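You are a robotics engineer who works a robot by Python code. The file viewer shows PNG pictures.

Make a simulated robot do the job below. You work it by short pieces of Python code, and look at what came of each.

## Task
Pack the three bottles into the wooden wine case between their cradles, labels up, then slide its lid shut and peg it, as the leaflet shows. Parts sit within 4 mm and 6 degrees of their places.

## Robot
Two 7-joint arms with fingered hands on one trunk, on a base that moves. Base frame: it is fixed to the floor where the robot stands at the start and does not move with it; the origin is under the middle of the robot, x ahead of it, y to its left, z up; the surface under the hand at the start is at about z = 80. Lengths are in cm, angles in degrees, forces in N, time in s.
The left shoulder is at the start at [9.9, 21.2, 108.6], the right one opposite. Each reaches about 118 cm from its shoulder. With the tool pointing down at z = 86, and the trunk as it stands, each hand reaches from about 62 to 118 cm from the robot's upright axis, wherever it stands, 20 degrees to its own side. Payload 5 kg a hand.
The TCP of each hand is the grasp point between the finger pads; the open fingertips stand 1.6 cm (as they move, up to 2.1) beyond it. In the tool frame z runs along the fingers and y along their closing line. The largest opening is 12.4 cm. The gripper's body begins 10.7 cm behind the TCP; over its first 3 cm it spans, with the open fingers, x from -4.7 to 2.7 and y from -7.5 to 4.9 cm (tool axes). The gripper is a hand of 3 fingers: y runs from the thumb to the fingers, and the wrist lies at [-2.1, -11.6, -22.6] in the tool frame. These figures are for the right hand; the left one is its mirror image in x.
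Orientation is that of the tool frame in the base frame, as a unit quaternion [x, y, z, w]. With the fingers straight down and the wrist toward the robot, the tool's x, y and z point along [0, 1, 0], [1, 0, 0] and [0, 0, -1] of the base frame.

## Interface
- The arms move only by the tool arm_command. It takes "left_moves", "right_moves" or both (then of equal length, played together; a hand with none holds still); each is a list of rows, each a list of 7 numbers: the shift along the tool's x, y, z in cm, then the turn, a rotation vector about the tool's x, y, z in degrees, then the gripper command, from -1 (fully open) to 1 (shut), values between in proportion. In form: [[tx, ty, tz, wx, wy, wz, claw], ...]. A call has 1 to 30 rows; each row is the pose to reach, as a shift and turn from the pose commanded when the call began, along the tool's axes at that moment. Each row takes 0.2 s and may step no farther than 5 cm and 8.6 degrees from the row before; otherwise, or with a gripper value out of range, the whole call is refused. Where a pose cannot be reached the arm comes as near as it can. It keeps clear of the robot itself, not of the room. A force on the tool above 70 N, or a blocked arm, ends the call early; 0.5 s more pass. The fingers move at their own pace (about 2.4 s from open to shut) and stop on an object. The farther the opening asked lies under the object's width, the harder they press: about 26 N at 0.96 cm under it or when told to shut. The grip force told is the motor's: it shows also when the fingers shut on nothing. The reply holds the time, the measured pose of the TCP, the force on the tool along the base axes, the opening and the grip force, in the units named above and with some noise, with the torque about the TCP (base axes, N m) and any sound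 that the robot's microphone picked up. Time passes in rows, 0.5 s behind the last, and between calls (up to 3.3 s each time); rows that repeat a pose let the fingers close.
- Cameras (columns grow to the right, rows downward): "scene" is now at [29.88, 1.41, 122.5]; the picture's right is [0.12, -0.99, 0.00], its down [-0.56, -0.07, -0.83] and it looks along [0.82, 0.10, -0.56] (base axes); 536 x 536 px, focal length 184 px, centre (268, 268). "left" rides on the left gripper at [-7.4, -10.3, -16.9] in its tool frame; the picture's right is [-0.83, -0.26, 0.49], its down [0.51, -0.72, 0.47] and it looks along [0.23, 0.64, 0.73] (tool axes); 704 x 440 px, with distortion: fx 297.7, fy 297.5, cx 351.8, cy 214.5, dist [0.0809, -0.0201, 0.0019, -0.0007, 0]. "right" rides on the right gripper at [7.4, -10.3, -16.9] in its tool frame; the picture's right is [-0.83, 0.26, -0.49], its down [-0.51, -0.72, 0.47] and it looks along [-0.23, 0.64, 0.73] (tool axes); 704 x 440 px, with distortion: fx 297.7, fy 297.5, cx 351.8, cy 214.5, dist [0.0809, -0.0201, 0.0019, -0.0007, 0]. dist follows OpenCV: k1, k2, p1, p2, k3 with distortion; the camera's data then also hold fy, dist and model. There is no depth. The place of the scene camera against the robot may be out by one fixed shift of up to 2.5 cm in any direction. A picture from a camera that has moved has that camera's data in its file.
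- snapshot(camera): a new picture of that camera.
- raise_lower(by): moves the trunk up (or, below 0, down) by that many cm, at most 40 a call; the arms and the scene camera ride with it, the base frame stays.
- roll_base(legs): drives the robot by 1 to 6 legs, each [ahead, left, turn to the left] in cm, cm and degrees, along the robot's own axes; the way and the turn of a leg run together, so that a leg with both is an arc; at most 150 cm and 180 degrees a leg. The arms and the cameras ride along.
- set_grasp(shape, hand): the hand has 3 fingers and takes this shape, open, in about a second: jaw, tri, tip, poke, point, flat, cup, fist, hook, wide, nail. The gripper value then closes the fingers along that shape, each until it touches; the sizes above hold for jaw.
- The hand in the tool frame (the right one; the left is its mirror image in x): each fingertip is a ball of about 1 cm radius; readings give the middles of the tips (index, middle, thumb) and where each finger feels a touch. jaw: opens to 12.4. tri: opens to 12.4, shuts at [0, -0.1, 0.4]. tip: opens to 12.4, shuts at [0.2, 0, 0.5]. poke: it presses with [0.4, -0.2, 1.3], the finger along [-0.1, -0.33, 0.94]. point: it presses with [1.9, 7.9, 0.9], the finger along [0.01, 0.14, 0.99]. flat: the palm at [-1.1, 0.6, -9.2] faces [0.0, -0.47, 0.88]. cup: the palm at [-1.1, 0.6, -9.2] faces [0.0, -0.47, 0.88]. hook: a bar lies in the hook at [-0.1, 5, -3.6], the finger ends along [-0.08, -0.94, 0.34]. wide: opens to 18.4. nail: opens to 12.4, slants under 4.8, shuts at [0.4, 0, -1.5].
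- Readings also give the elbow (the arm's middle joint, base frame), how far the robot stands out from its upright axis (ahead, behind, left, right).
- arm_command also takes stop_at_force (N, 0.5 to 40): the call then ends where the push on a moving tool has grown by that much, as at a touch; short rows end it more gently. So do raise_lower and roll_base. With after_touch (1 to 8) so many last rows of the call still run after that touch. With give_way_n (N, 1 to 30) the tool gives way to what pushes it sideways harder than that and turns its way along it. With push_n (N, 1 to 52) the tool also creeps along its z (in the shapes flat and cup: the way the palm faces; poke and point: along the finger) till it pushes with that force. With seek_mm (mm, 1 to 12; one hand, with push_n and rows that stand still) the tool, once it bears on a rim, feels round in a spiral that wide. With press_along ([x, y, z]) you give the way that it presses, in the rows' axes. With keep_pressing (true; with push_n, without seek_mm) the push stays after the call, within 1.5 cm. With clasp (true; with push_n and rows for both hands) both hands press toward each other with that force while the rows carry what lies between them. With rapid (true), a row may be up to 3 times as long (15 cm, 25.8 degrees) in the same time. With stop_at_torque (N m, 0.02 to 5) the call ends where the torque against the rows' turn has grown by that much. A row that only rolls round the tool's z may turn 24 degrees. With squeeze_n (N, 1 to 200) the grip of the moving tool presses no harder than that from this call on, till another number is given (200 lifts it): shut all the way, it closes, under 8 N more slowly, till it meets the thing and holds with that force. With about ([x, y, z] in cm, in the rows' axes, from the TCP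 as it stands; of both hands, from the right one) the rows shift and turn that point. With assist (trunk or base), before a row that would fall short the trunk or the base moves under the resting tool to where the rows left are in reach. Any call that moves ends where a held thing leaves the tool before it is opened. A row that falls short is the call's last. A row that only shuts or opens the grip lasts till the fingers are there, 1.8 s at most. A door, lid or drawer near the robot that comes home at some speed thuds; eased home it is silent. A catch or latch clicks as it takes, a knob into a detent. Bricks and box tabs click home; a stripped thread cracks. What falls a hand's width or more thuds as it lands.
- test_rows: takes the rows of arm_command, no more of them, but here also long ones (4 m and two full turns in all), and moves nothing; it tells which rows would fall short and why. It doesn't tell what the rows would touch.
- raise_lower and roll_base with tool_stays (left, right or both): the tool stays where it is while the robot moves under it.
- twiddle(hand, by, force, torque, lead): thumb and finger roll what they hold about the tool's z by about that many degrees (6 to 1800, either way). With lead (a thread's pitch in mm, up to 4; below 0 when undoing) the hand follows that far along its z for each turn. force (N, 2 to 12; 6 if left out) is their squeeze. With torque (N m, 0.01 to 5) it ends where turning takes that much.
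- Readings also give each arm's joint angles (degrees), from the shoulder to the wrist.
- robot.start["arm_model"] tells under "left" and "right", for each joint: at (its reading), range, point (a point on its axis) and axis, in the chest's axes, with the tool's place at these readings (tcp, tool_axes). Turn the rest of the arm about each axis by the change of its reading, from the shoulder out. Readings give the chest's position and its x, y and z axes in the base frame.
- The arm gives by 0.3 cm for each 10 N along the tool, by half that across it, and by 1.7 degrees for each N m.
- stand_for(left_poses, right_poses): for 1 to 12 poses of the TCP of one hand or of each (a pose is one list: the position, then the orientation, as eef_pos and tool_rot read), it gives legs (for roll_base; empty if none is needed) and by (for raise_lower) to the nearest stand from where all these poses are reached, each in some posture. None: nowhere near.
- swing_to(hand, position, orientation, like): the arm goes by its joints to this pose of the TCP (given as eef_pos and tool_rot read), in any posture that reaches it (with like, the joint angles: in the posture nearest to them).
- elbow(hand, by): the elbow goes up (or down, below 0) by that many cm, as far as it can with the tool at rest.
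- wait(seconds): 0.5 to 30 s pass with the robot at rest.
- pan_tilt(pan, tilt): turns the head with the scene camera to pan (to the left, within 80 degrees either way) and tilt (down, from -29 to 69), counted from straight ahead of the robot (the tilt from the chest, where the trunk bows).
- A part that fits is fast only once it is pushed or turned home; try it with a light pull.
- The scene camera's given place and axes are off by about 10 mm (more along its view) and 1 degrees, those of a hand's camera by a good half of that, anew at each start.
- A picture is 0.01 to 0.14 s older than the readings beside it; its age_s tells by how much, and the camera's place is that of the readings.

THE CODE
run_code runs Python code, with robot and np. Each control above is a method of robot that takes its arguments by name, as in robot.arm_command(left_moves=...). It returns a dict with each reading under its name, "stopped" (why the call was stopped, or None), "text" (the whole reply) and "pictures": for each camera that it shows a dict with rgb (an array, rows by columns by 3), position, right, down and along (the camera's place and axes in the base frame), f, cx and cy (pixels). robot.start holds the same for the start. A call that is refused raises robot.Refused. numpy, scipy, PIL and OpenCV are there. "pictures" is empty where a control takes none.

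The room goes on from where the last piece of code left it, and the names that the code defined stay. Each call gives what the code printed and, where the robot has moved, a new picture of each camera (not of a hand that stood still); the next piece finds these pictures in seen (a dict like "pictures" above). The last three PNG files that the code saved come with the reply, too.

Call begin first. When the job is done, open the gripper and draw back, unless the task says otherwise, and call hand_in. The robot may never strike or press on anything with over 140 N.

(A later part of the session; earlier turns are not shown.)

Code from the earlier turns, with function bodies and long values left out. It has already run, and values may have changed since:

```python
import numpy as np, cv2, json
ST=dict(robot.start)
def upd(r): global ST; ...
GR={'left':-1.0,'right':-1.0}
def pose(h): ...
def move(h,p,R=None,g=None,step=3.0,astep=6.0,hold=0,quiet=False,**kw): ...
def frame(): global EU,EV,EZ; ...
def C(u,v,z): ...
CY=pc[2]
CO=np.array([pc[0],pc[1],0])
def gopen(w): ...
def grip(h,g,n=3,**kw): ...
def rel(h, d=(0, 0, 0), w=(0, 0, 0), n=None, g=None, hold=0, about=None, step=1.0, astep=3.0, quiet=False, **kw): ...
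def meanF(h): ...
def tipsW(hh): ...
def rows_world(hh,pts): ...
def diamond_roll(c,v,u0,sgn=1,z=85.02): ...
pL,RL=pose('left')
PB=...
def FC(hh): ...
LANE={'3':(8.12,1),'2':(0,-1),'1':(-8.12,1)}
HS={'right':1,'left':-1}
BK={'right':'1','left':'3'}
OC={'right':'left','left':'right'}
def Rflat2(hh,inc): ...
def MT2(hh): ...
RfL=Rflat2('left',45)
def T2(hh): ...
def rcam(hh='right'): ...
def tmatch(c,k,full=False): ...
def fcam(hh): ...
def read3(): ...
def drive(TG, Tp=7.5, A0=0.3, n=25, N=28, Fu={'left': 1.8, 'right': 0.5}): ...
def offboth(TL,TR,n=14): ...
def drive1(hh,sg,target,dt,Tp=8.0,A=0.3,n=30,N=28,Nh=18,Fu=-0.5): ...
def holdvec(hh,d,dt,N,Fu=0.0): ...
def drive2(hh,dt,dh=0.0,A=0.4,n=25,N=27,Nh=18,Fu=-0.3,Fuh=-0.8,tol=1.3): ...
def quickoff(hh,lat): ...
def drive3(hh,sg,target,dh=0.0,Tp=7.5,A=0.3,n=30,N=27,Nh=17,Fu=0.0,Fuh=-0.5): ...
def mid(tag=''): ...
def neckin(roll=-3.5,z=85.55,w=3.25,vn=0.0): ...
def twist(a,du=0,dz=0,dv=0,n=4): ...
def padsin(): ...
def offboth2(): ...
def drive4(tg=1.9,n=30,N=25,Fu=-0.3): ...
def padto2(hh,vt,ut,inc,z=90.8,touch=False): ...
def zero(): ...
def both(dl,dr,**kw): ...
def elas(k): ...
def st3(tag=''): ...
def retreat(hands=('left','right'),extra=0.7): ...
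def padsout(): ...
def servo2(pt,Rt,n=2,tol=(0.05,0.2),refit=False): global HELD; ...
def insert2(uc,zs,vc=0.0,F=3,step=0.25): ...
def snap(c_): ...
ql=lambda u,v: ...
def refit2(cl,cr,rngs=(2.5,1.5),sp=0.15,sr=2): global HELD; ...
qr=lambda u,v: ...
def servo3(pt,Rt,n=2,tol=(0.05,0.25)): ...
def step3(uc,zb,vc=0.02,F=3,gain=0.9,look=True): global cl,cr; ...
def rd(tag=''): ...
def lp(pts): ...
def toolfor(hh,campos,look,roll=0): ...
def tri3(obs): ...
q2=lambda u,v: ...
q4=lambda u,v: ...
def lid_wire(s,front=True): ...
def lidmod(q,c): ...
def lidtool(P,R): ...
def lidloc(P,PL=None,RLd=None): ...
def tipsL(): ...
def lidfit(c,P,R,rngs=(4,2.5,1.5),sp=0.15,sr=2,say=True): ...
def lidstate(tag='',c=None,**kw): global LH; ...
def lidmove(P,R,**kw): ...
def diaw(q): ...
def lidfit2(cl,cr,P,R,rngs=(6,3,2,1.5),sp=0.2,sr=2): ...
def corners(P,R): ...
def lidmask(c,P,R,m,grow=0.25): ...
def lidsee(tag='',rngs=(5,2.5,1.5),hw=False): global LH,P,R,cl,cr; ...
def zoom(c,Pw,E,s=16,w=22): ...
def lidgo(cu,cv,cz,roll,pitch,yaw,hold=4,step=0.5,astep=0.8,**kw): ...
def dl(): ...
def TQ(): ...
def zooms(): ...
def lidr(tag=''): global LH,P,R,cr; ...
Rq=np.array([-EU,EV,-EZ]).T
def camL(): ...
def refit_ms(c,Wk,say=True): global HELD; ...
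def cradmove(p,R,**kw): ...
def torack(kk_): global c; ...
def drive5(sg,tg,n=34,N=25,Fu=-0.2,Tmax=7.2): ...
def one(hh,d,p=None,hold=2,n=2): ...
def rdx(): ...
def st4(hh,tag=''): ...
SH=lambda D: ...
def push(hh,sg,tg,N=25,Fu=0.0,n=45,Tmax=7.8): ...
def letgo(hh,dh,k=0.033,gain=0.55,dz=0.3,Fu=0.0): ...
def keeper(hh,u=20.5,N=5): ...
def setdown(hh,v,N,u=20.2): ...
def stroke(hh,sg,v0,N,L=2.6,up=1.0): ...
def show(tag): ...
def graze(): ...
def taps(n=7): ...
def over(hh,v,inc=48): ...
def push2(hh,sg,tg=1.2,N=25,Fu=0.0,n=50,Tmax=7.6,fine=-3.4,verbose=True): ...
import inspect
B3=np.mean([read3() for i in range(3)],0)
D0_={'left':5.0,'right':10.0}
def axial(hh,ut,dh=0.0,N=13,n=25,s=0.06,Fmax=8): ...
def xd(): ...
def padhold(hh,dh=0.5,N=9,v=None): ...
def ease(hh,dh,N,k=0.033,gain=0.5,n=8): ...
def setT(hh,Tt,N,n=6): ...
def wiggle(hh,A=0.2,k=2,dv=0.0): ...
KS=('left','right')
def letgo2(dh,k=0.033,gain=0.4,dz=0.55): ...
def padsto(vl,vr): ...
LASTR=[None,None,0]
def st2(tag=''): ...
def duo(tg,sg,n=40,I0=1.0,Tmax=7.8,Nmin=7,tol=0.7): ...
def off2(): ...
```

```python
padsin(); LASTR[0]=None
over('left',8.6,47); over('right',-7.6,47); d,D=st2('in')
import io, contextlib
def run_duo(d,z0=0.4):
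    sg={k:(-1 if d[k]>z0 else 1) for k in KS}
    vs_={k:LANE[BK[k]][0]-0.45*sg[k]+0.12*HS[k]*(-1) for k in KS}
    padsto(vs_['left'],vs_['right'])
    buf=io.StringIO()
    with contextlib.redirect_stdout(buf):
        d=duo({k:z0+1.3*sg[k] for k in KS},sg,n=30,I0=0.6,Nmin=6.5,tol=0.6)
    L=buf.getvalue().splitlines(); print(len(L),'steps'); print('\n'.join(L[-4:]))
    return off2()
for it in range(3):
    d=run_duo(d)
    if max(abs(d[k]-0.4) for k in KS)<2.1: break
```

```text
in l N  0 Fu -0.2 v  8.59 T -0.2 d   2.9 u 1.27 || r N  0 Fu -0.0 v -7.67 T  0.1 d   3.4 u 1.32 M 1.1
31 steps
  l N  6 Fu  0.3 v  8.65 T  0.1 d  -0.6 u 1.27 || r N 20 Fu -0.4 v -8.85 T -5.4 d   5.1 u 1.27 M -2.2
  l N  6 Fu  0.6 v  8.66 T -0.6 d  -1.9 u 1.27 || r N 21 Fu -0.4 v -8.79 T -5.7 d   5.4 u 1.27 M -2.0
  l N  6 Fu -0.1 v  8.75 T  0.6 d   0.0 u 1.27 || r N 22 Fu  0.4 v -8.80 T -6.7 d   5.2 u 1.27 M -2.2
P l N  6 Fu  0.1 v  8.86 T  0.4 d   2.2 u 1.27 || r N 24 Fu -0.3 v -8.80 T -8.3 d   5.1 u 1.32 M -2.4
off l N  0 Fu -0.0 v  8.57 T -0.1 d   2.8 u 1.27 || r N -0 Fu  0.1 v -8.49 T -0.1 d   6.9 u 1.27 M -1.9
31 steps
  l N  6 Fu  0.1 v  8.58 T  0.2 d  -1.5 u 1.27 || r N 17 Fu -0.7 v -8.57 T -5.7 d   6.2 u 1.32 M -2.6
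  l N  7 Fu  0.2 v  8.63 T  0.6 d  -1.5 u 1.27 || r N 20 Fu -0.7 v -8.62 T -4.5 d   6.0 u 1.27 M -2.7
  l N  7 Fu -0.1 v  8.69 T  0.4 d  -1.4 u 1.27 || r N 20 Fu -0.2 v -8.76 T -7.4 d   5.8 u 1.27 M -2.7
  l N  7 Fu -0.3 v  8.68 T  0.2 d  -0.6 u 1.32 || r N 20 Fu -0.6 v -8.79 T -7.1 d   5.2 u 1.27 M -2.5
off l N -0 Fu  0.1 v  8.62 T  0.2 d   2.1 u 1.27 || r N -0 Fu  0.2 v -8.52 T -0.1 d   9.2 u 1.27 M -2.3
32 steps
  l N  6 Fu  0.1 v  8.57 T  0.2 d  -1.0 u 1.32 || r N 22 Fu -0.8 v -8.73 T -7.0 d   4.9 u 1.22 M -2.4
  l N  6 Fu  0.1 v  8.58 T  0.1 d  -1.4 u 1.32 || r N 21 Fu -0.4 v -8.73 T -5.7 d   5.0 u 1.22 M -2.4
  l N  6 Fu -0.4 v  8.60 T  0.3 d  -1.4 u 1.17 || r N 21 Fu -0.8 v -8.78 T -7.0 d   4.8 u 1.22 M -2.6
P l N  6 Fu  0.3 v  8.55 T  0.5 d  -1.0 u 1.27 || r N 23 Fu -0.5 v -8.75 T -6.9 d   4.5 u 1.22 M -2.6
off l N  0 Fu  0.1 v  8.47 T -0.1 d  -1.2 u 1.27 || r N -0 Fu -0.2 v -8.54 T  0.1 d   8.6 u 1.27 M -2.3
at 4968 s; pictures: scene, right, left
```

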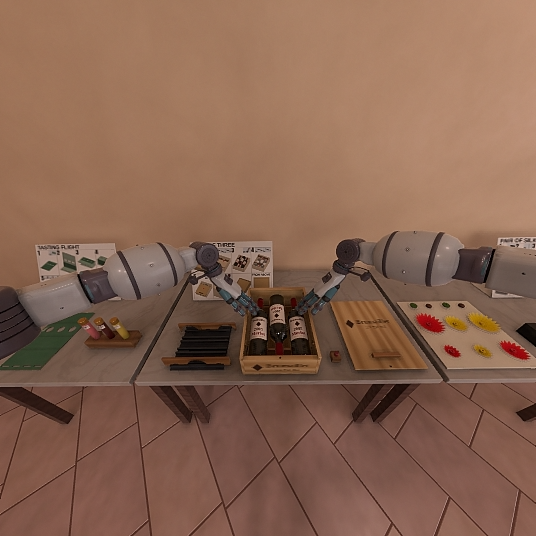

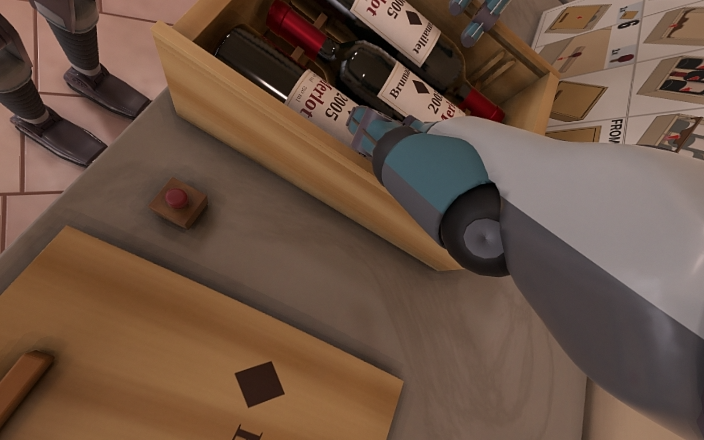

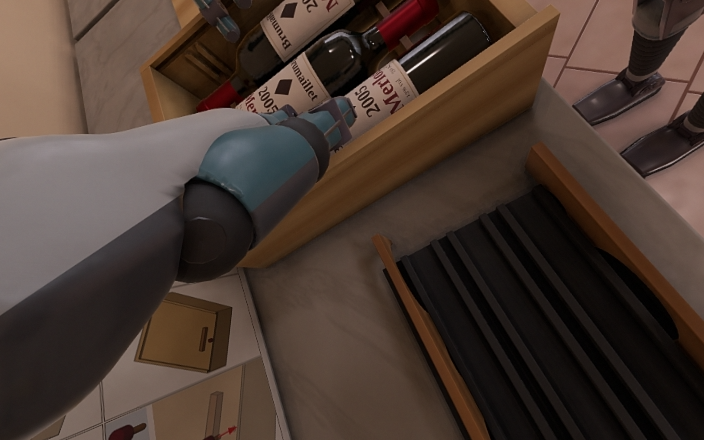

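```python
src=inspect.getsource(duo).replace('abs(Td)/0.3,Nmin','abs(Td)/0.26,Nmin').replace('0.32*max(F[2]+8*dz,0)','0.30*max(F[2]+8*dz,0)')
exec(src)
padsto(8.6,-7.25)
d=duo({'left':-1.0,'right':-1.0},{'left':-1,'right':-1},n=45,I0=1.5,Nmin=6.5,tol=0.6)
d=off2()
```

```text
start l N  0 Fu  0.2 v  8.73 T  0.1 d  -1.2 u 1.27 || r N -0 Fu  0.3 v -7.28 T  0.1 d   8.3 u 1.27 M -2.2
  l N -0 Fu  0.3 v  8.54 T -0.2 d  -0.9 u 1.32 || r N  0 Fu  0.3 v -7.29 T -0.1 d   7.9 u 1.27 M -2.7
  l N  0 Fu -0.0 v  8.55 T -0.0 d  -1.7 u 1.32 || r N  1 Fu -0.0 v -7.22 T  0.2 d   9.1 u 1.27 M -2.2
  l N  3 Fu -0.1 v  8.50 T -0.3 d  -2.1 u 1.27 || r N  4 Fu  0.4 v -6.99 T  1.3 d   9.6 u 1.27 M -2.2
  l N  6 Fu -0.1 v  8.51 T  0.1 d   0.7 u 1.27 || r N  6 Fu  1.3 v -6.97 T  0.4 d   8.8 u 1.22 M -2.7
  l N  6 Fu  0.2 v  8.56 T  0.3 d   0.0 u 1.27 || r N 10 Fu  1.2 v -7.20 T -0.1 d   8.6 u 1.22 M -2.8
  l N  6 Fu  0.3 v  8.52 T  0.2 d  -1.0 u 1.27 || r N 13 Fu  1.2 v -7.09 T  0.4 d   8.7 u 1.22 M -2.7
  l N  5 Fu  0.4 v  8.59 T -0.3 d  -1.0 u 1.27 || r N 17 Fu  0.3 v -7.02 T  0.1 d   7.9 u 1.27 M -3.0
  l N  5 Fu  0.5 v  8.58 T -0.3 d  -0.1 u 1.27 || r N 20 Fu -0.2 v -6.94 T  0.2 d   8.3 u 1.22 M -2.7
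  l N  7 Fu  0.2 v  8.67 T -0.4 d   3.0 u 1.32 || r N 23 Fu -0.0 v -7.10 T -2.7 d   7.2 u 1.27 M -2.5
  l N  3 Fu  0.1 v  8.53 T  0.1 d  -0.8 u 1.22 || r N 25 Fu -0.1 v -7.22 T -4.8 d   5.8 u 1.27 M -2.7
  l N  8 Fu -0.1 v  8.54 T -0.7 d  -1.0 u 1.27 || r N 23 Fu  0.4 v -7.21 T -5.8 d   4.9 u 1.22 M -2.5
  l N  7 Fu -0.1 v  8.59 T  0.1 d   0.3 u 1.27 || r N 22 Fu  0.5 v -7.24 T -5.5 d   4.5 u 1.27 M -2.8
  l N  9 Fu -0.2 v  8.56 T  0.7 d  -0.3 u 1.17 || r N 20 Fu -0.6 v -7.20 T -4.2 d   5.1 u 1.27 M -3.6
  l N  7 Fu -0.1 v  8.53 T -0.6 d  -0.6 u 1.27 || r N 19 Fu -0.6 v -7.22 T -2.5 d   4.0 u 1.27 M -2.7
  l N  6 Fu -0.1 v  8.69 T -1.3 d  -1.2 u 1.32 || r N 19 Fu -0.9 v -7.39 T -3.5 d   4.1 u 1.27 M -2.8
  l N  5 Fu -0.1 v  8.51 T  0.2 d   0.8 u 1.32 || r N 18 Fu -0.5 v -7.41 T -5.8 d   3.6 u 1.27 M -2.7
  l N  6 Fu -0.5 v  8.57 T -1.0 d  -1.3 u 1.32 || r N 19 Fu -0.2 v -7.35 T -4.1 d   3.6 u 1.27 M -3.0
  l N  7 Fu -0.1 v  8.56 T -0.2 d  -1.3 u 1.32 || r N 19 Fu -0.2 v -7.39 T -4.2 d   3.5 u 1.27 M -3.0
  l N  7 Fu  0.3 v  8.58 T -0.1 d  -1.3 u 1.27 || r N 19 Fu -0.3 v -7.51 T -6.3 d   3.2 u 1.27 M -2.8
  l N  7 Fu  0.1 v  8.57 T  0.2 d  -0.9 u 1.32 || r N 20 Fu -0.7 v -7.48 T -4.9 d   2.9 u 1.17 M -2.9
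  l N  8 Fu -0.2 v  8.64 T -0.1 d  -1.2 u 1.32 || r N 20 Fu -0.6 v -7.48 T -5.1 d   2.6 u 1.22 M -2.9
  l N  6 Fu  0.4 v  8.43 T -0.1 d  -1.1 u 1.32 || r N 20 Fu -0.8 v -7.50 T -5.0 d   2.4 u 1.17 M -3.0
  l N  5 Fu  0.5 v  8.48 T  0.1 d  -0.3 u 1.32 || r N 20 Fu -0.2 v -7.56 T -4.3 d   2.1 u 1.27 M -2.9
  l N  6 Fu -0.4 v  8.77 T  0.6 d   0.2 u 1.32 || r N 20 Fu -0.9 v -7.60 T -5.2 d   0.9 u 1.27 M -3.2
  l N  6 Fu -0.3 v  8.56 T  0.4 d  -2.2 u 1.22 || r N 18 Fu -1.0 v -7.75 T -4.9 d   0.3 u 1.27 M -7.0
  l N  6 Fu -0.3 v  8.62 T -0.2 d  -1.3 u 1.32 || r N 15 Fu -0.8 v -7.57 T -2.6 d  -0.5 u 1.27 M -2.9
  l N  6 Fu -0.2 v  8.50 T -1.1 d  -2.2 u 1.37 || r N 11 Fu -0.3 v -7.53 T -1.7 d  -1.3 u 1.27 M -2.7
   done
off l N  0 Fu -0.0 v  8.45 T -0.2 d  -1.6 u 1.32 || r N -0 Fu -0.1 v -7.61 T  0.0 d  -2.5 u 1.27 M -2.7
at 5022 s; pictures: scene, right
```

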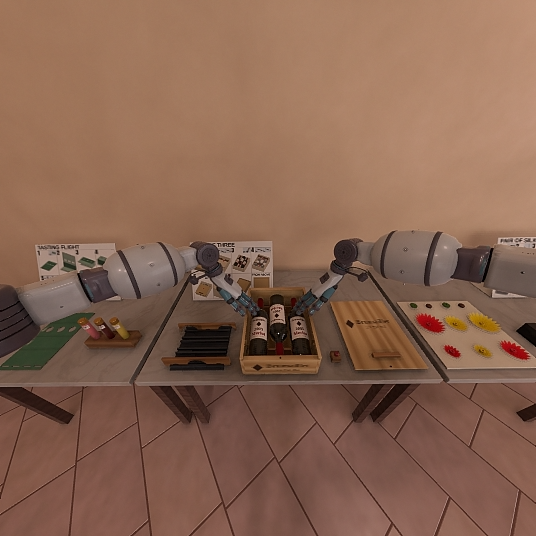

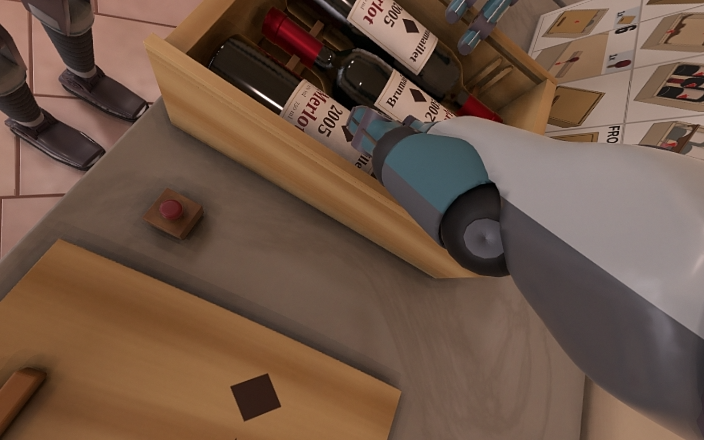

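```python
vs=padsout(); print(CO,CY)
```

```text
5 172 med 0.48 [54.07 10.17  8.32]
2.5 152 med 0.33 [54.07 10.17  8.32]
1.5 163 med 0.35 [54.07 10.16  8.34]
dia R/L [-4.  -4.6] 3 u 1.38 v_body 7.83 v_neck 7.90 roll -0.3 z 85.00 | psi 4.3
dia R/L [7.7 8.4] 2 u 31.55 v_body 0.08 v_neck -0.21 roll 8.4 z 85.01 | psi 7.1
dia R/L [-2.1 -2.5] 1 u 1.32 v_body -8.30 v_neck -8.16 roll 0.0 z 84.98 | psi 2.9
[54.07 10.16  0.  ] 8.336657408738306
at 5033 s; pictures: scene, right, left
```

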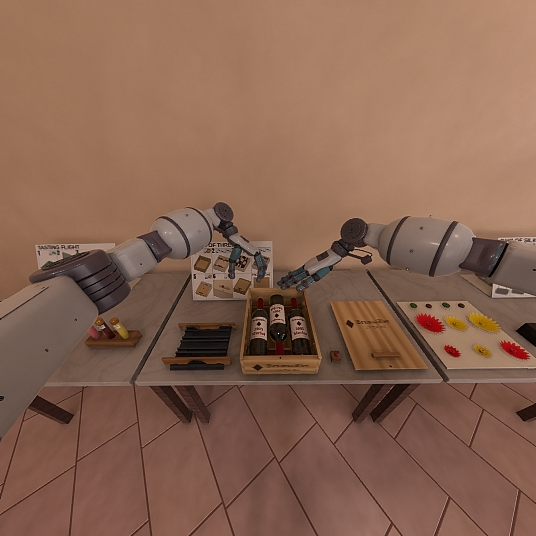

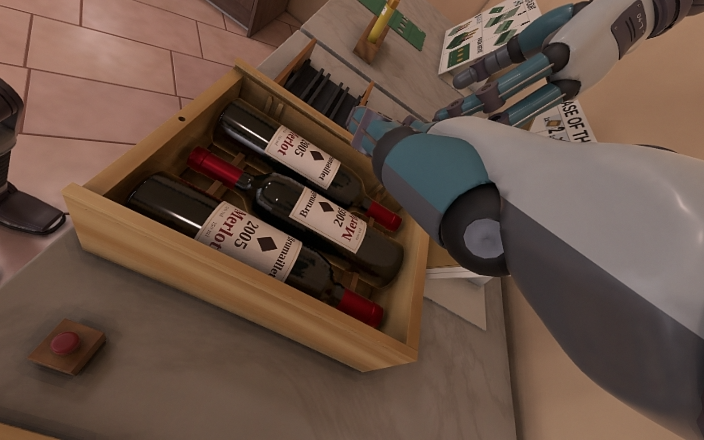

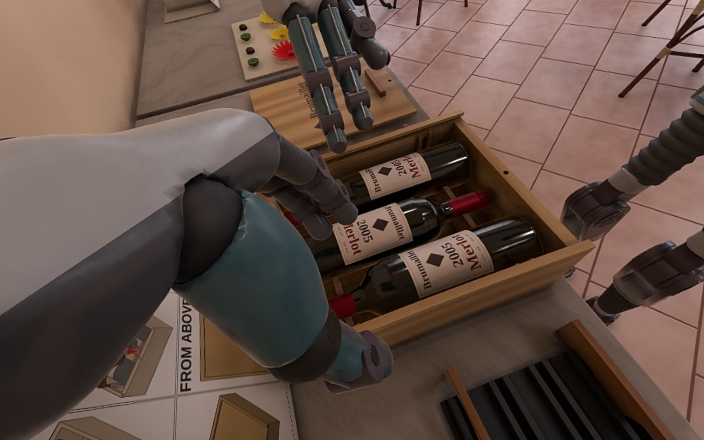

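```python
def keepon(hh,u=20.5,N=7,v=12.8):
    s=-HS[hh]; Rf=Rflat2(hh,47)
    move(hh,C(u,s*v,95.5)-Rf@MT2(hh),Rf,quiet=True)
    move(hh,C(u,s*v,93.4)-Rf@MT2(hh),Rf,hold=3,quiet=True)
    t_=tipsW(hh)[1]; rel(hh,(s*v-t_[1])*EV+(u-t_[0])*EU+(92.9-t_[2])*EZ,hold=3,quiet=True)
    t_=tipsW(hh)[1]; r=rel(hh,(91.85-N*0.11-t_[2])*EZ,n=2,hold=3,quiet=True); print('keeper',FC(hh),tipsW(hh)[1],r.get(hh+'_touch'))
move('left',C(20,22,103),RfL,quiet=True)
upd(robot.set_grasp(shape='flat',hand='left')); GR['left']=-1.0
move('left',C(20,22,101),RfL,quiet=True,hold=3)
r=move('right',C(12,-10,101),Rq,quiet=True)
r=upd(robot.set_grasp(shape='tip',hand='right')); GR['right']=-1.0
pn,Rn=neckin(roll=2.5,vn=-0.17)
r=move('right',pn+9*EZ,Rn,g=gopen(3.2),hold=10,quiet=True)
keepon('left')
def mid2(tag=''):
    c=fcam('left'); a=tmatch(c,'3',True)
    o=[a[0]-B3[0]+D0_['left'],diamond_roll(c,0,PB['2'][0],-1,z=85.0),diamond_roll(c,LANE['1'][0],1.32,1,z=85.0)]
    print(tag,'F',FC('right'),'K',FC('left'),'| L %.1f M %.1f R %.1f'%tuple(o),'op',ST['right_opening']); return o
o=mid2('keeper')
r=move('right',pn+2.6*EZ,Rn,hold=3,step=1.5,quiet=True); print(r['stopped'],tipsW('right')); o=mid2('above')
```

```text
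keeper [-0.32  2.44  6.82] [20.5  12.68 91.77] [None, [1.52, 13.34, -1.79], None]
keeper F [-0.33  0.24  0.26] K [-0.32  2.44  6.82] | L -4.3 M 7.9 R -5.1 op 3.11
None [[ 3.84  2.26 87.52]
 [ 4.66 -0.39 93.87]
 [ 3.96 -3.   87.83]]
above F [ 0.15  0.23 -0.21] K [-0.09  1.25  6.44] | L -4.6 M 8.0 R -5.6 op 3.11
at 5049 s; pictures: scene, right, left
```

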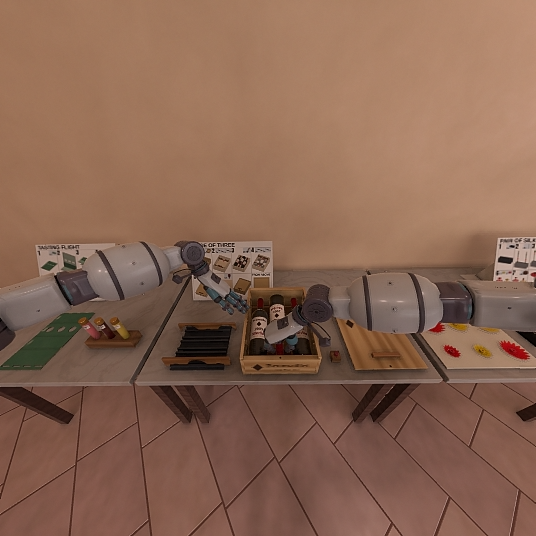

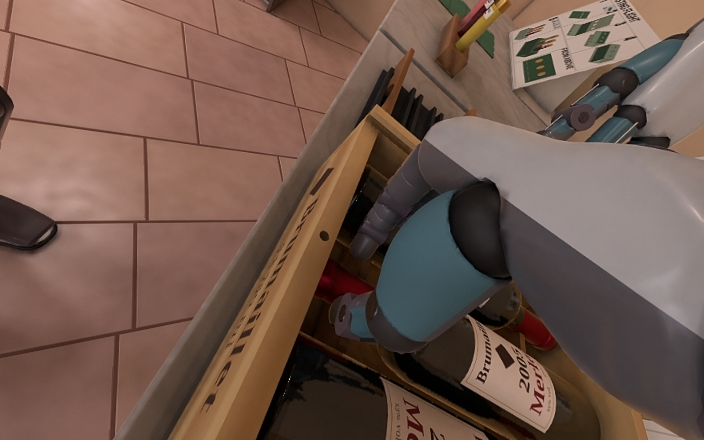

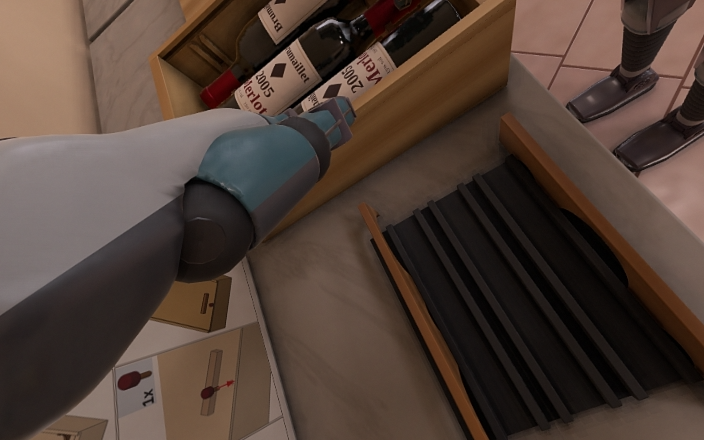

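```python
pn,Rn=neckin(roll=0.0,vn=-0.1,z=85.65)
r=move('right',pn+2.4*EZ,Rn,hold=3,quiet=True); print(tipsW('right'))
r=move('right',pn,Rn,step=0.4,stop_at_force=3.5,hold=3,quiet=True); print(r['stopped'],r.get('right_touch'),tipsW('right')); o=mid2('down')
if not r['stopped']:
    r=grip('right',1.0,n=8,squeeze_n=200); o=mid2('shut')
    r=twist(-4,du=-0.1,dz=0.03); o=mid2('-4')
    r=twist(-3.5,du=-0.06); o=mid2('-7.5'); print(r.get('right_touch'))
```

```text
[[ 4.01  2.48 87.66]
 [ 4.82 -0.5  93.86]
 [ 4.09 -2.79 87.7 ]]
None None [[ 3.97  2.33 85.2 ]
 [ 4.79 -0.64 91.4 ]
 [ 4.09 -2.94 85.24]]
down F [-0.01  0.14 -0.03] K [0.13 0.61 2.19] | L -6.1 M 8.1 R -0.2 op 3.15
shut F [ 0.13 -0.85  0.05] K [ 0.09 -0.61  6.23] | L -6.7 M 8.0 R -9.4 op 2.29
-4 F [ 0.55 -1.15 -0.08] K [ 0.59 -2.23  6.23] | L -6.7 M 4.2 R -9.2 op 2.28
-7.5 F [ 2.55 -1.66  0.03] K [-0.15 -1.52  6.85] | L -6.7 M 1.7 R -10.2 op 2.26
[[0.23, 1.46, 0.48], None, [0.0, -1.47, 0.39]]
at 5063 s; pictures: scene, right
```

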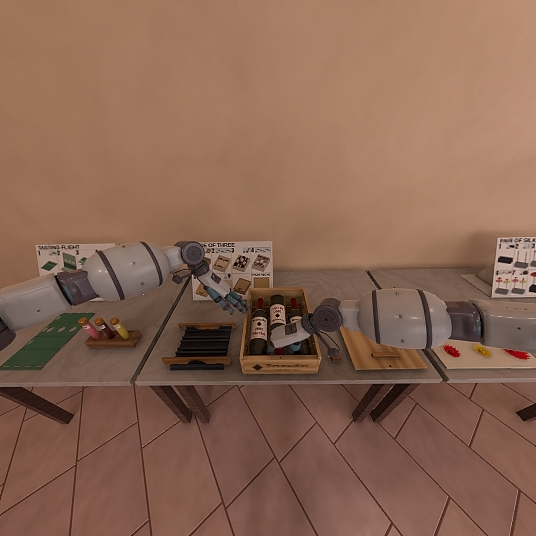

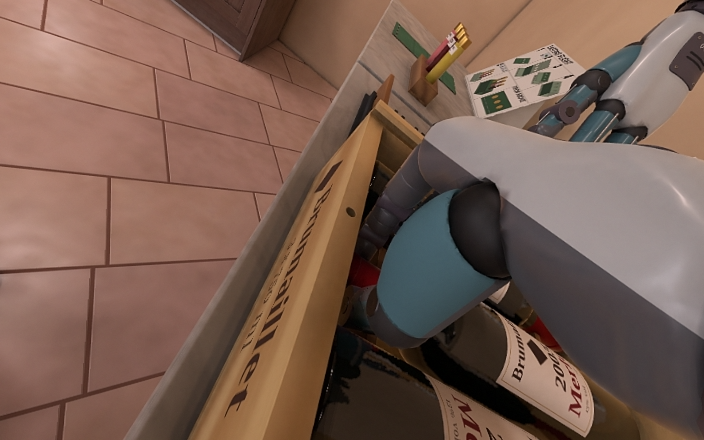

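```python
rel('left',3*EZ,n=2,quiet=True)
move('left',C(20,22,103),RfL,quiet=True)
upd(robot.set_grasp(shape='tri',hand='left')); grip('left',gopen(8.4),n=4)
move('left',pL,RL,quiet=True,hold=3)
mid('look'); print(ST['chest_position'] if 'chest_position' in ST else [k for k in ST if 'chest' in k])
```

```text
look F [ 0.74 -0.37  0.14] u 31.40 vb -0.02 vn -0.34 roll 3.8 | dia L -8.0 M 2.2 R -6.6 [[0.16, 1.51, 0.52], None, [0.02, -1.46, 0.45]] 2.26
['chest position', 'chest axes']
at 5070 s; pictures: scene, left
```

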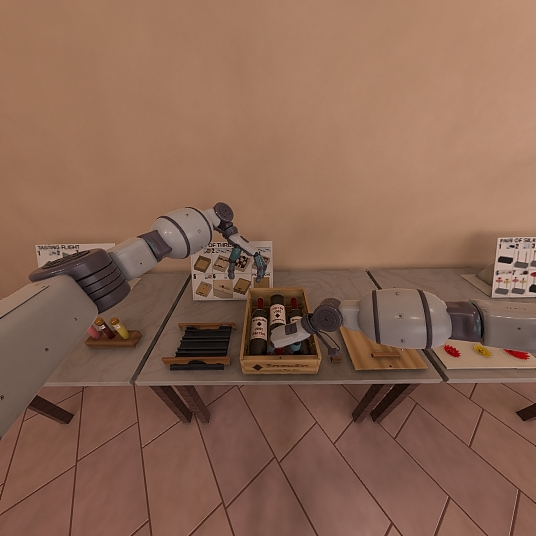

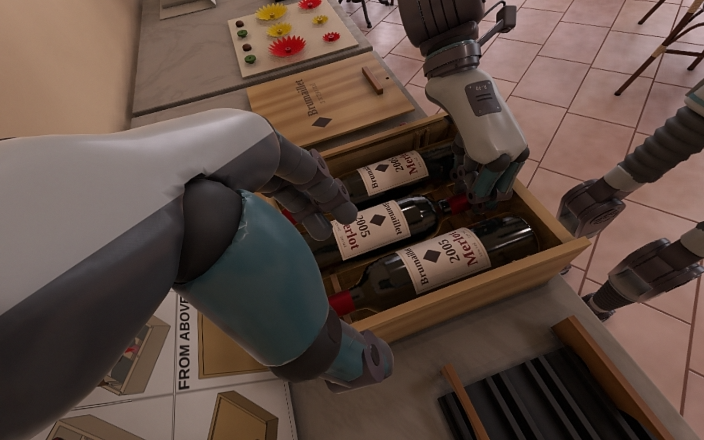

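```python
def keepon(hh,u=20.5,N=9,v=12.85):
    s=-HS[hh]; Rf=Rflat2(hh,47)
    move(hh,C(u,s*v,95.5)-Rf@MT2(hh),Rf,quiet=True)
    move(hh,C(u,s*v,93.4)-Rf@MT2(hh),Rf,hold=3,quiet=True)
    t_=tipsW(hh)[1]; rel(hh,(s*v-t_[1])*EV+(u-t_[0])*EU+(92.9-t_[2])*EZ,hold=3,quiet=True)
    t_=tipsW(hh)[1]; r=rel(hh,(91.85-N*0.11-t_[2])*EZ+s*0.02*N*EV,n=2,hold=3,quiet=True); print('keeper',FC(hh),tipsW(hh)[1],r.get(hh+'_touch'))
    Rt=pose(hh)[1]
    r=upd(robot.arm_command(**{hh+'_moves':[[0,0,0,0,0,0,GR[hh]]]*5},push_n=N,press_along=[float(x) for x in Rt.T@(-EZ)],keep_pressing=True))
    print('  pressing',FC(hh),tipsW(hh)[1],r['stopped']); return r
move('left',C(20,22,103),RfL,quiet=True)
upd(robot.set_grasp(shape='flat',hand='left')); GR['left']=-1.0
move('left',C(20,22,101),RfL,quiet=True,hold=3)
r=keepon('left'); print(r['text'][:1500])
o=mid2('keeper')
r=twist(5,du=0.06); o=mid2('+5')
r=twist(4,du=0.04); o=mid2('+9')
r=twist(-2,du=-0.03); o=mid2('back')
r=grip('right',gopen(2.9),n=4); o=mid2('open')
r=rel('right',3*EZ,step=0.8,stop_at_force=5,quiet=True); print(r['stopped']); o=mid2('up')
```

```text
keeper [-0.14  3.25  7.77] [20.68 12.95 91.7 ] [None, [1.5, 13.36, -1.81], None]
  pressing [-0.41  1.83  8.28] [20.6  13.03 91.67] None
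time_s: 5078.4
left_eef_pos: [69.19, 39.01, 93.14]
left_tool_rot: [0.986, 0.071, -0.006, -0.15]
left_force: [-0.5, 1.7, 9.0]
left_mean force: [-0.67, 1.75, 8.28]
left_still pressing with: 9
left_ft_torque: [-1.07, -0.27, -0.05]
left_opening: 0.0
left_grip_force: 0.0
left_shape: flat
left_fingertips: [[-1.61, 11.93, -2.98], [1.48, 13.16, -2.53], [-5.12, 7.01, -5.78]]
left_touch: [-, [1.44, 13.39, -1.76], -]
left_joint angles: [85.5, 46.7, -83.5, 87.8, 93.6, -69.9, -53.3]
left_elbow: [31.81, 64.07, 124.59]
right_eef_pos: [57.92, 10.5, 85.39]
right_tool_rot: [-0.071, 0.994, 0.069, 0.038]
right_force: [2.4, -0.4, 1.1]
right_mean force: [2.65, -0.77, -0.13]
right_ft_torque: [-0.08, -0.02, 0.04]
right_opening: 2.26
right_grip_force: 26.3
right_shape: tip
right_fingertips: [[0.24, 2.12, 0.5], [-1.25, -0.31, -7.15], [0.09, -2.15, 0.31]]
right_touch: [[0.24, 1.29, 0.51], -, [0.13, -1.39, 0.4]]
right_joint angles: [83.7, 47.9, -101.6, 109.4, 92.8, -29.4, -41.8]
right_elbow: [46.54, -42.49, 122.58]
left joints allow a turn about the tool's z of: [130.0, -200.0]
trunk travel left (down, up): [-53.4, 2.9]
robot x, y, heading: [3.91, 5.33, 8.7]
stands out: [78.1, 26.0, 62.0, 62.7]
chest position: [4.53, 5.72, 135.58]
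chest axes: [[0.9609, 0.1477, -0.2341], [-0.1519, 0.9884, 0.0], [0.2314, 0.0356, 0.9722]]
head pan, tilt: [0.0, 36.0]
stops so far: 1, the hardest at 86 N
keeper F [ 2.51 -1.15 -0.13] K [-0.41  1.83  8.28] | L -6.7 M 1.6 R -6.8 op 2.26
+5 F [ 2.39 -1.07  0.14] K [-0.02  0.46  8.32] | L -6.9 M 6.0 R -8.3 op 2.22
+9 F [-0.91 -0.5   0.  ] K [-0.11  0.36  8.04] | L -6.9 M 8.7 R -7.5 op 2.22
back F [-1.92  0.28  0.12] K [-0.36  0.38  8.76] | L -6.9 M 7.9 R -8.9 op 2.22
open F [-0.71 -0.14 -1.05] K [-0.24  1.    8.93] | L -6.9 M 8.0 R -8.7 op 2.98
None
up F [-0.71 -0.14 -1.05] K [-0.24  1.    8.93] | L -6.9 M 8.1 R -8.7 op 3.06
at 5087 s; pictures: scene, right, left
```

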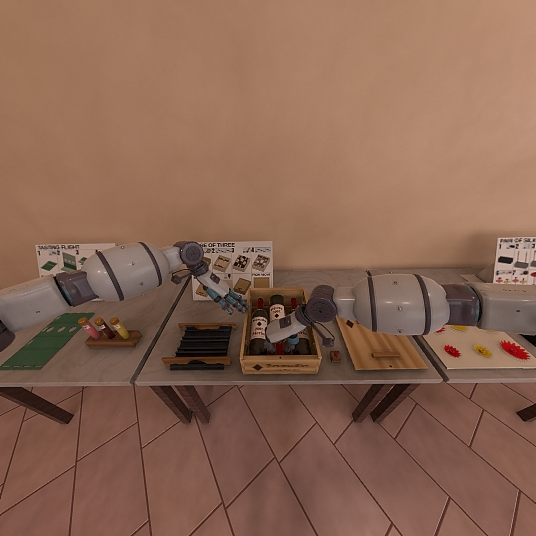

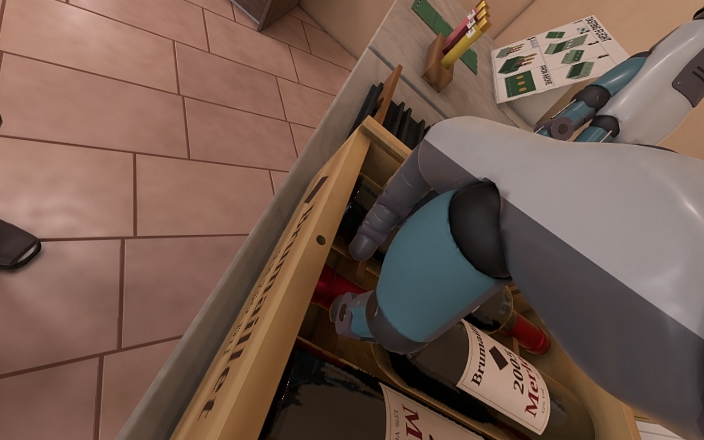

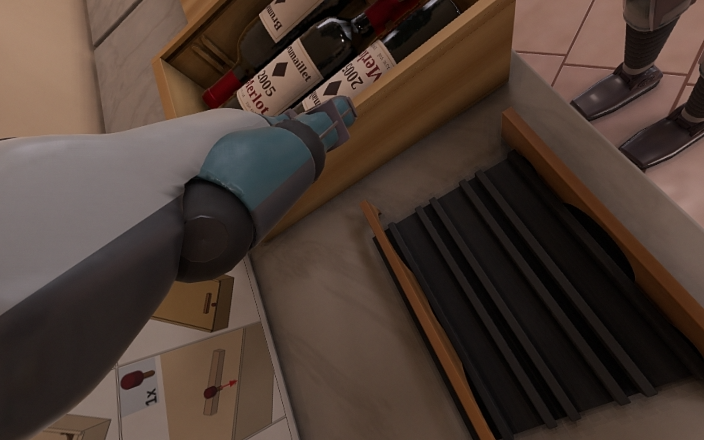

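```python
pn,Rn=neckin(roll=1.0,vn=-0.05,z=85.65)
r=move('right',pn+9*EZ,Rn,g=gopen(3.2),hold=4,quiet=True); o=mid2('high')
r=move('right',pn+2.4*EZ,Rn,hold=3,step=1.5,quiet=True); o=mid2('above'); print(tipsW('right'))
r=move('right',pn,Rn,step=0.4,stop_at_force=3.5,hold=3,quiet=True); print(r['stopped'],r.get('right_touch'),tipsW('right')); o=mid2('down')
r=grip('right',1.0,n=8); o=mid2('shut')
r=grip('right',gopen(2.9),n=4); o=mid2('open')
r=rel('right',3*EZ,step=0.8,stop_at_force=5,hold=3,quiet=True); print(r['stopped']); o=mid2('up')
r=rel('right',7*EZ,step=2,quiet=True)
r=move('right',C(20.3,-14,101),Rq,hold=3,quiet=True); o=mid2('away'); print(tipsW('left')[1],r.get('left_still pressing with'))
r=upd(robot.set_grasp(shape='flat',hand='right')); GR['right']=-1.0
r=grip('right',-1.0,n=5); o=mid2('flat'); print(r.get('left_still pressing with'))
```

```text
high F [-0.25  0.04  0.13] K [-0.24  0.42  9.04] | L -6.9 M 8.1 R -8.6 op 3.16
above F [-0.05 -0.05  0.19] K [0.01 0.33 8.48] | L -6.9 M 8.1 R -8.9 op 3.16
[[ 3.66  2.43 87.43]
 [ 4.58 -0.32 93.79]
 [ 3.72 -2.61 87.69]]
None [[0.21, 4.52, -1.19], None, None] [[ 3.9   2.35 84.99]
 [ 4.9  -0.42 91.38]
 [ 4.12 -2.69 85.26]]
down F [-0.05 -1.25  0.87] K [-0.53  1.6   9.08] | L -4.4 M 8.1 R -8.8 op 3.33
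shut F [ 0.28 -0.93  0.15] K [-0.3   0.77  8.81] | L -7.9 M 8.1 R -9.6 op 2.43
open F [ 0.   -0.88 -0.1 ] K [-0.07  0.24  8.71] | L -7.9 M 8.1 R -9.1 op 2.95
None
up F [-0.29  0.19 -0.15] K [-0.59  0.59  8.93] | L -8.0 M 8.0 R -9.4 op 2.85
away F [ 0.42 -0.37 -0.02] K [-0.39 -0.27  9.65] | L -7.9 M 8.1 R -9.4 op 2.85
[20.69 12.82 91.61] 9
flat F [-0.09 -0.08  0.09] K [0.13 0.04 9.3 ] | L -8.0 M 8.1 R -9.0 op 11.92
9
at 5104 s; pictures: scene, right
```

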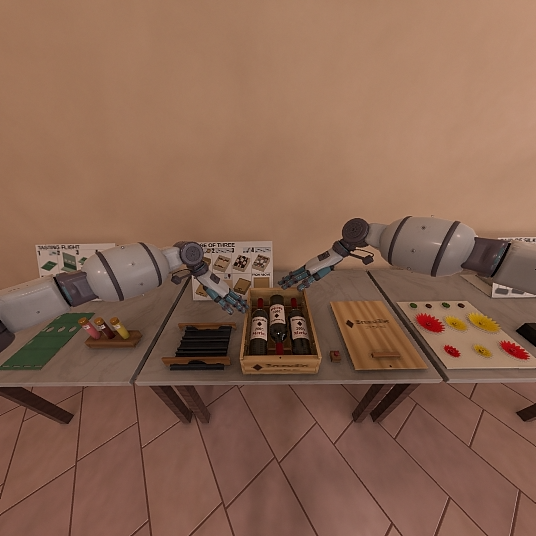

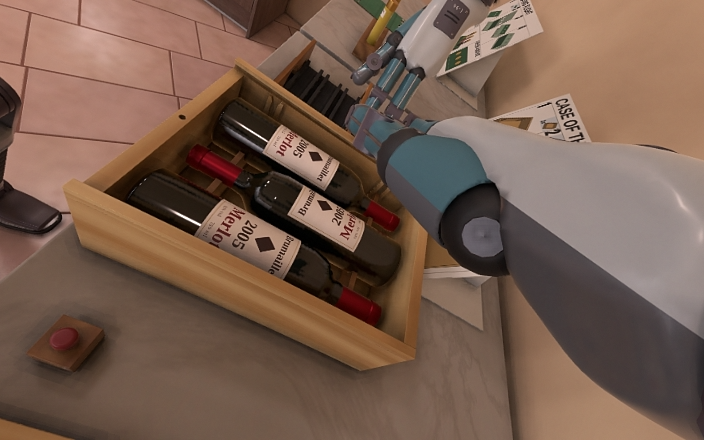

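```python
rel('left',2.5*EZ,n=2,hold=1,quiet=True)
move('right',C(20,-21,98),Rflat2('right',49),quiet=True)
over('left',7.7,47); over('right',-8.7,47); LASTR[0]=None
padsto(7.6,-8.8)
d=duo({'left':1.7,'right':1.7},{'left':1,'right':1},n=45,I0=1.2,Nmin=6.5,tol=0.6)
d=off2()
```

```text
start l N  0 Fu -0.0 v  7.49 T -0.2 d  -5.8 u 1.32 || r N  0 Fu  0.3 v -8.65 T  0.1 d  -7.1 u 1.27 M -2.3
  l N  0 Fu -0.0 v  7.60 T  0.5 d  -5.7 u 1.27 || r N  0 Fu -0.2 v -8.51 T -0.1 d  -7.0 u 1.27 M -2.6
  l N  3 Fu  0.5 v  7.66 T -1.8 d  -6.5 u 1.32 || r N  2 Fu  0.4 v -8.47 T  0.5 d  -8.0 u 1.27 M -2.5
  l N  6 Fu  0.8 v  7.57 T -2.2 d  -6.9 u 1.32 || r N  6 Fu  0.6 v -8.30 T -0.1 d  -7.9 u 1.27 M -2.3
  l N  9 Fu  1.1 v  7.49 T -1.8 d  -7.0 u 1.32 || r N 11 Fu  0.4 v -8.32 T  1.9 d  -7.5 u 1.27 M -2.1
  l N 12 Fu  1.2 v  7.56 T -1.2 d  -6.8 u 1.32 || r N 14 Fu  0.3 v -8.34 T  2.4 d  -6.9 u 1.27 M -2.5
  l N 15 Fu  0.8 v  7.71 T -0.3 d  -6.9 u 1.32 || r N 17 Fu -0.2 v -8.14 T  3.9 d  -4.5 u 1.27 M -2.6
  l N 18 Fu  0.1 v  7.75 T  0.4 d  -5.3 u 1.27 || r N 18 Fu  0.2 v -8.33 T  1.9 d  -7.4 u 1.27 M -2.5
  l N 20 Fu  0.3 v  7.92 T  2.5 d  -3.4 u 1.27 || r N 20 Fu  0.3 v -8.24 T  3.3 d  -4.5 u 1.27 M -2.5
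  l N 18 Fu  0.2 v  8.02 T  4.6 d  -3.2 u 1.32 || r N 20 Fu -0.7 v -8.04 T  4.7 d  -4.0 u 1.27 M -2.5
  l N 17 Fu  0.2 v  7.97 T  4.5 d  -3.3 u 1.32 || r N 18 Fu -0.3 v -7.95 T  3.9 d  -4.0 u 1.27 M -2.4
  l N 18 Fu -0.2 v  8.01 T  4.5 d  -3.2 u 1.32 || r N 17 Fu -0.5 v -7.88 T  3.8 d  -4.2 u 1.27 M -2.5
  l N 18 Fu  0.3 v  7.95 T  4.0 d  -3.4 u 1.32 || r N 20 Fu  0.2 v -7.93 T  5.8 d  -4.3 u 1.27 M -2.2
  l N 20 Fu  0.4 v  8.02 T  2.8 d  -3.4 u 1.27 || r N 20 Fu -0.5 v -7.94 T  5.8 d  -4.2 u 1.27 M -2.3
  l N 20 Fu  0.6 v  8.03 T  4.3 d  -3.2 u 1.32 || r N 21 Fu -1.1 v -7.91 T  5.8 d  -3.9 u 1.27 M -2.4
  l N 21 Fu  0.4 v  8.03 T  5.2 d  -3.3 u 1.32 || r N 22 Fu -0.7 v -8.00 T  4.2 d  -4.0 u 1.27 M -2.2
  l N 21 Fu  1.0 v  8.11 T  7.3 d  -3.0 u 1.32 || r N 22 Fu  0.1 v -8.03 T  4.9 d  -3.9 u 1.27 M -2.5
P l N 22 Fu  0.5 v  8.25 T  6.8 d  -3.0 u 1.32 || r N 22 Fu -0.1 v -7.99 T  4.7 d  -4.0 u 1.27 M -2.4
P l N 24 Fu -0.6 v  8.11 T  6.9 d  -2.9 u 1.32 || r N 24 Fu -0.7 v -8.07 T  5.4 d  -3.9 u 1.27 M -2.3
P l N 25 Fu  0.0 v  8.33 T  6.8 d  -3.1 u 1.37 || r N 24 Fu -0.8 v -8.04 T  5.3 d  -3.9 u 1.27 M -2.2
P l N 24 Fu -0.3 v  8.17 T  6.9 d  -2.9 u 1.32 || r N 24 Fu -0.8 v -8.03 T  6.6 d  -3.6 u 1.27 M -2.3
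P l N 24 Fu  0.2 v  8.20 T  6.6 d  -2.8 u 1.27 || r N 24 Fu -0.7 v -7.93 T  7.2 d  -3.6 u 1.27 M -2.2
P l N 24 Fu -0.3 v  8.30 T  6.5 d   0.4 u 1.32 || r N 25 Fu -0.5 v -7.80 T  8.5 d  -2.7 u 1.27 M -2.1
  l N 24 Fu -0.6 v  8.48 T  4.4 d   3.3 u 1.37 || r N 24 Fu -0.0 v -7.78 T  6.6 d  -1.2 u 1.27 M -1.6
  l N 22 Fu -0.1 v  8.63 T  1.0 d   0.5 u 1.37 || r N 22 Fu  0.2 v -7.71 T  3.2 d  -1.4 u 1.27 M -2.0
  l N 18 Fu -0.0 v  8.45 T  0.2 d  -0.1 u 1.37 || r N 21 Fu -0.6 v -7.76 T  1.9 d  -1.3 u 1.27 M -2.2
  l N 14 Fu  0.2 v  8.72 T  1.1 d   3.5 u 1.37 || r N 21 Fu  0.1 v -7.67 T  3.4 d   0.5 u 1.27 M -2.4
  l N 11 Fu  0.0 v  8.27 T -0.7 d  -0.8 u 1.42 || r N 18 Fu  0.4 v -7.51 T  2.3 d   2.5 u 1.27 M -2.3
  l N  7 Fu -0.2 v  8.37 T -0.4 d  -1.4 u 1.37 || r N 15 Fu -0.1 v -7.49 T  1.3 d  -0.6 u 1.27 M -2.6
  l N  8 Fu  0.5 v  8.40 T -0.1 d  -2.3 u 1.37 || r N 11 Fu -0.2 v -7.43 T  0.0 d  -1.0 u 1.27 M -2.4
  l N  9 Fu -0.4 v  8.48 T  0.5 d  -1.8 u 1.37 || r N 10 Fu -0.1 v -7.31 T  0.8 d   0.6 u 1.27 M -2.4
  l N 11 Fu -0.1 v  8.49 T  1.2 d  -0.1 u 1.32 || r N  7 Fu  0.5 v -7.51 T -0.6 d  -1.1 u 1.22 M -2.3
  l N  8 Fu  0.0 v  8.67 T  1.3 d   1.3 u 1.37 || r N  6 Fu -0.0 v -7.31 T  0.7 d   1.2 u 1.22 M -2.3
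   done
off l N -0 Fu -0.1 v  8.38 T -0.1 d   2.7 u 1.32 || r N  0 Fu  0.0 v -7.34 T  0.2 d  -1.2 u 1.27 M -2.2
at 5176 s; pictures: scene, right, left
```

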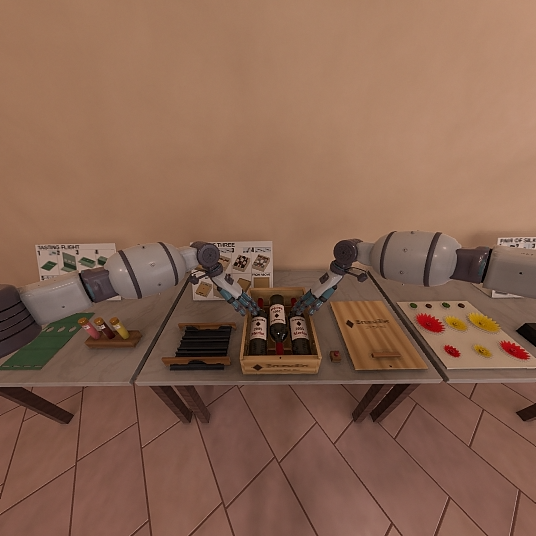

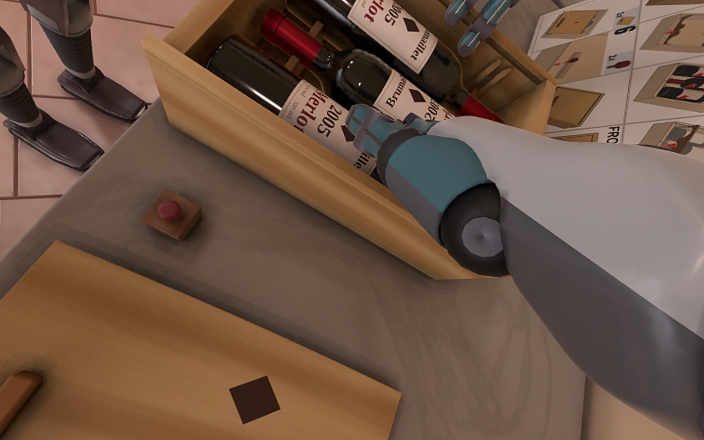

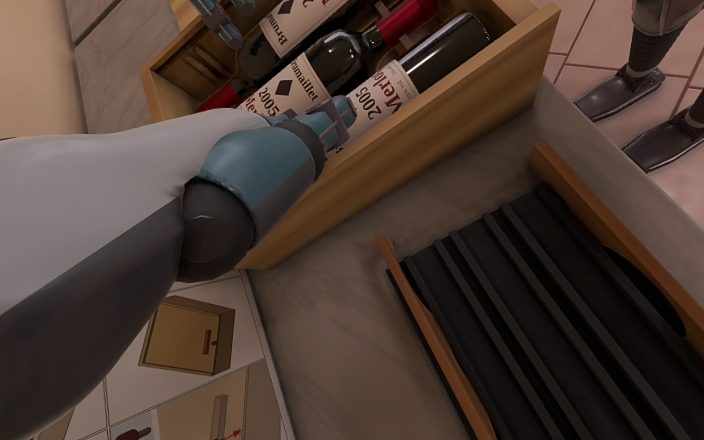

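```python
vs=padsout(); print(CO,CY)
move('left',C(20,22,103),RfL,quiet=True)
upd(robot.set_grasp(shape='flat',hand='left')); GR['left']=-1.0
move('left',C(20,22,101),RfL,quiet=True,hold=3)
r=move('right',C(12,-10,101),Rq,quiet=True)
r=upd(robot.set_grasp(shape='tip',hand='right')); GR['right']=-1.0
pn,Rn=neckin(roll=0.0,vn=-0.05,z=85.75)
r=move('right',pn+9*EZ,Rn,g=gopen(2.95),hold=10,quiet=True)
r=keepon('left'); o=mid2('keeper')
r=move('right',pn+2.4*EZ,Rn,hold=3,step=1.5,quiet=True); print(r['stopped'],tipsW('right')); o=mid2('above')
```

```text
5 176 med 0.50 [54.07 10.02  8.3 ]
2.5 150 med 0.35 [54.08 10.02  8.25]
1.5 168 med 0.37 [54.07 10.02  8.29]
dia R/L [0.3 0.5] 3 u 1.36 v_body 8.09 v_neck 7.72 roll 2.8 z 84.98 | psi 3.2
dia R/L [8.5 8.5] 2 u 31.48 v_body 0.11 v_neck -0.21 roll 8.5 z 85.03 | psi 6.8
dia R/L [ 0.  -1.3] 1 u 1.24 v_body -8.34 v_neck -8.04 roll 1.2 z 84.97 | psi 4.8
[54.07 10.02  0.  ] 8.294145298958748
keeper [-0.43  3.27  8.43] [20.59 12.99 91.75] [None, [1.46, 13.4, -1.94], None]
  pressing [-1.1   1.47  8.16] [20.48 12.91 91.73] None
keeper F [ 0.01 -0.02 -0.09] K [-1.1   1.47  8.16] | L 2.0 M 7.9 R -4.9 op 2.88
None [[ 3.96  2.43 87.8 ]
 [ 4.75 -0.48 94.13]
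 [ 4.02 -2.66 87.96]]
above F [-0.18 -0.26  0.21] K [-1.31  0.99  8.47] | L 2.9 M 7.9 R -5.7 op 2.88
at 5204 s; pictures: scene, right, left
```

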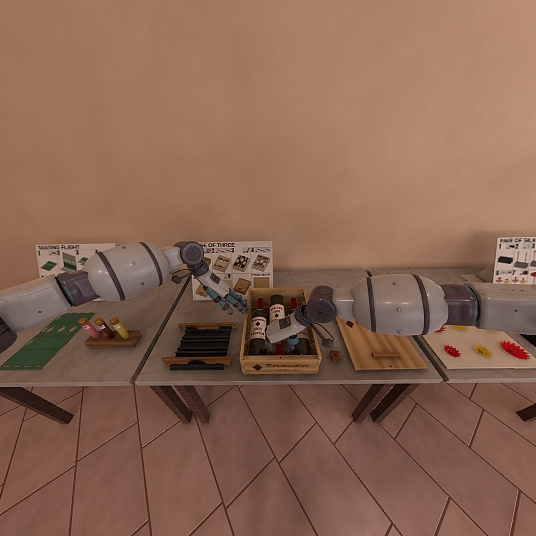

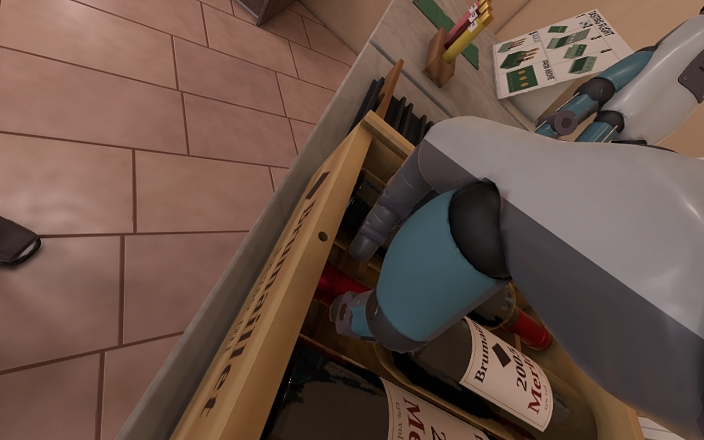

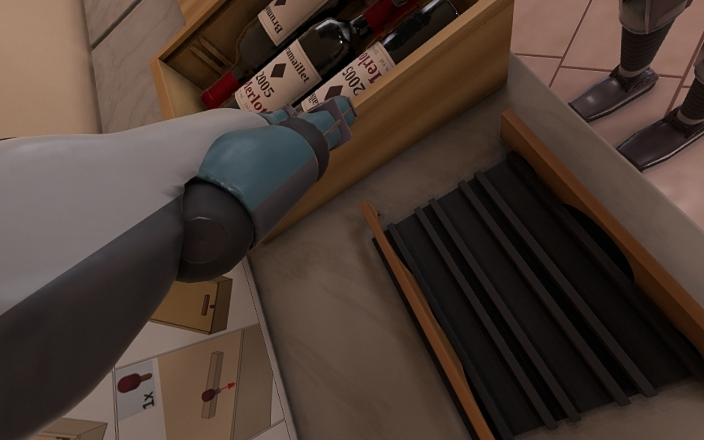

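```python
rel('left',2.2*EZ,n=1,hold=1,quiet=True)
r=rel('right',9*EZ,step=2,quiet=True)
r=move('right',C(20.3,-14,101),Rq,hold=3,quiet=True)
def d3(tag='',n=2):
    o=[]
    for i in range(n):
        c=rcam('right'); o.append([diamond_roll(c,LANE[j][0],PB[j][0],LANE[j][1],z=85.0) for j in '321'])
    o=np.mean(o,0); c=fcam('left'); a=tmatch(c,'3',True)[0]-B3[0]+D0_['left']
    print(tag,'t %.1f | L %.1f M %.1f R %.1f | Lraw %.1f'%(ST['time_s'],*o,a),'K',FC('left')); return o
o=d3('off')
r=upd(robot.wait(seconds=5)); o=d3('wait')
```

```text
off t 5211.0 | L 2.5 M 7.8 R -1.6 | Lraw 3.9 K [0.21 0.15 0.02]
wait t 5216.0 | L 2.7 M 7.6 R -1.8 | Lraw 4.0 K [-0.03  0.17 -0.15]
at 5216 s; pictures: scene, right, left
```

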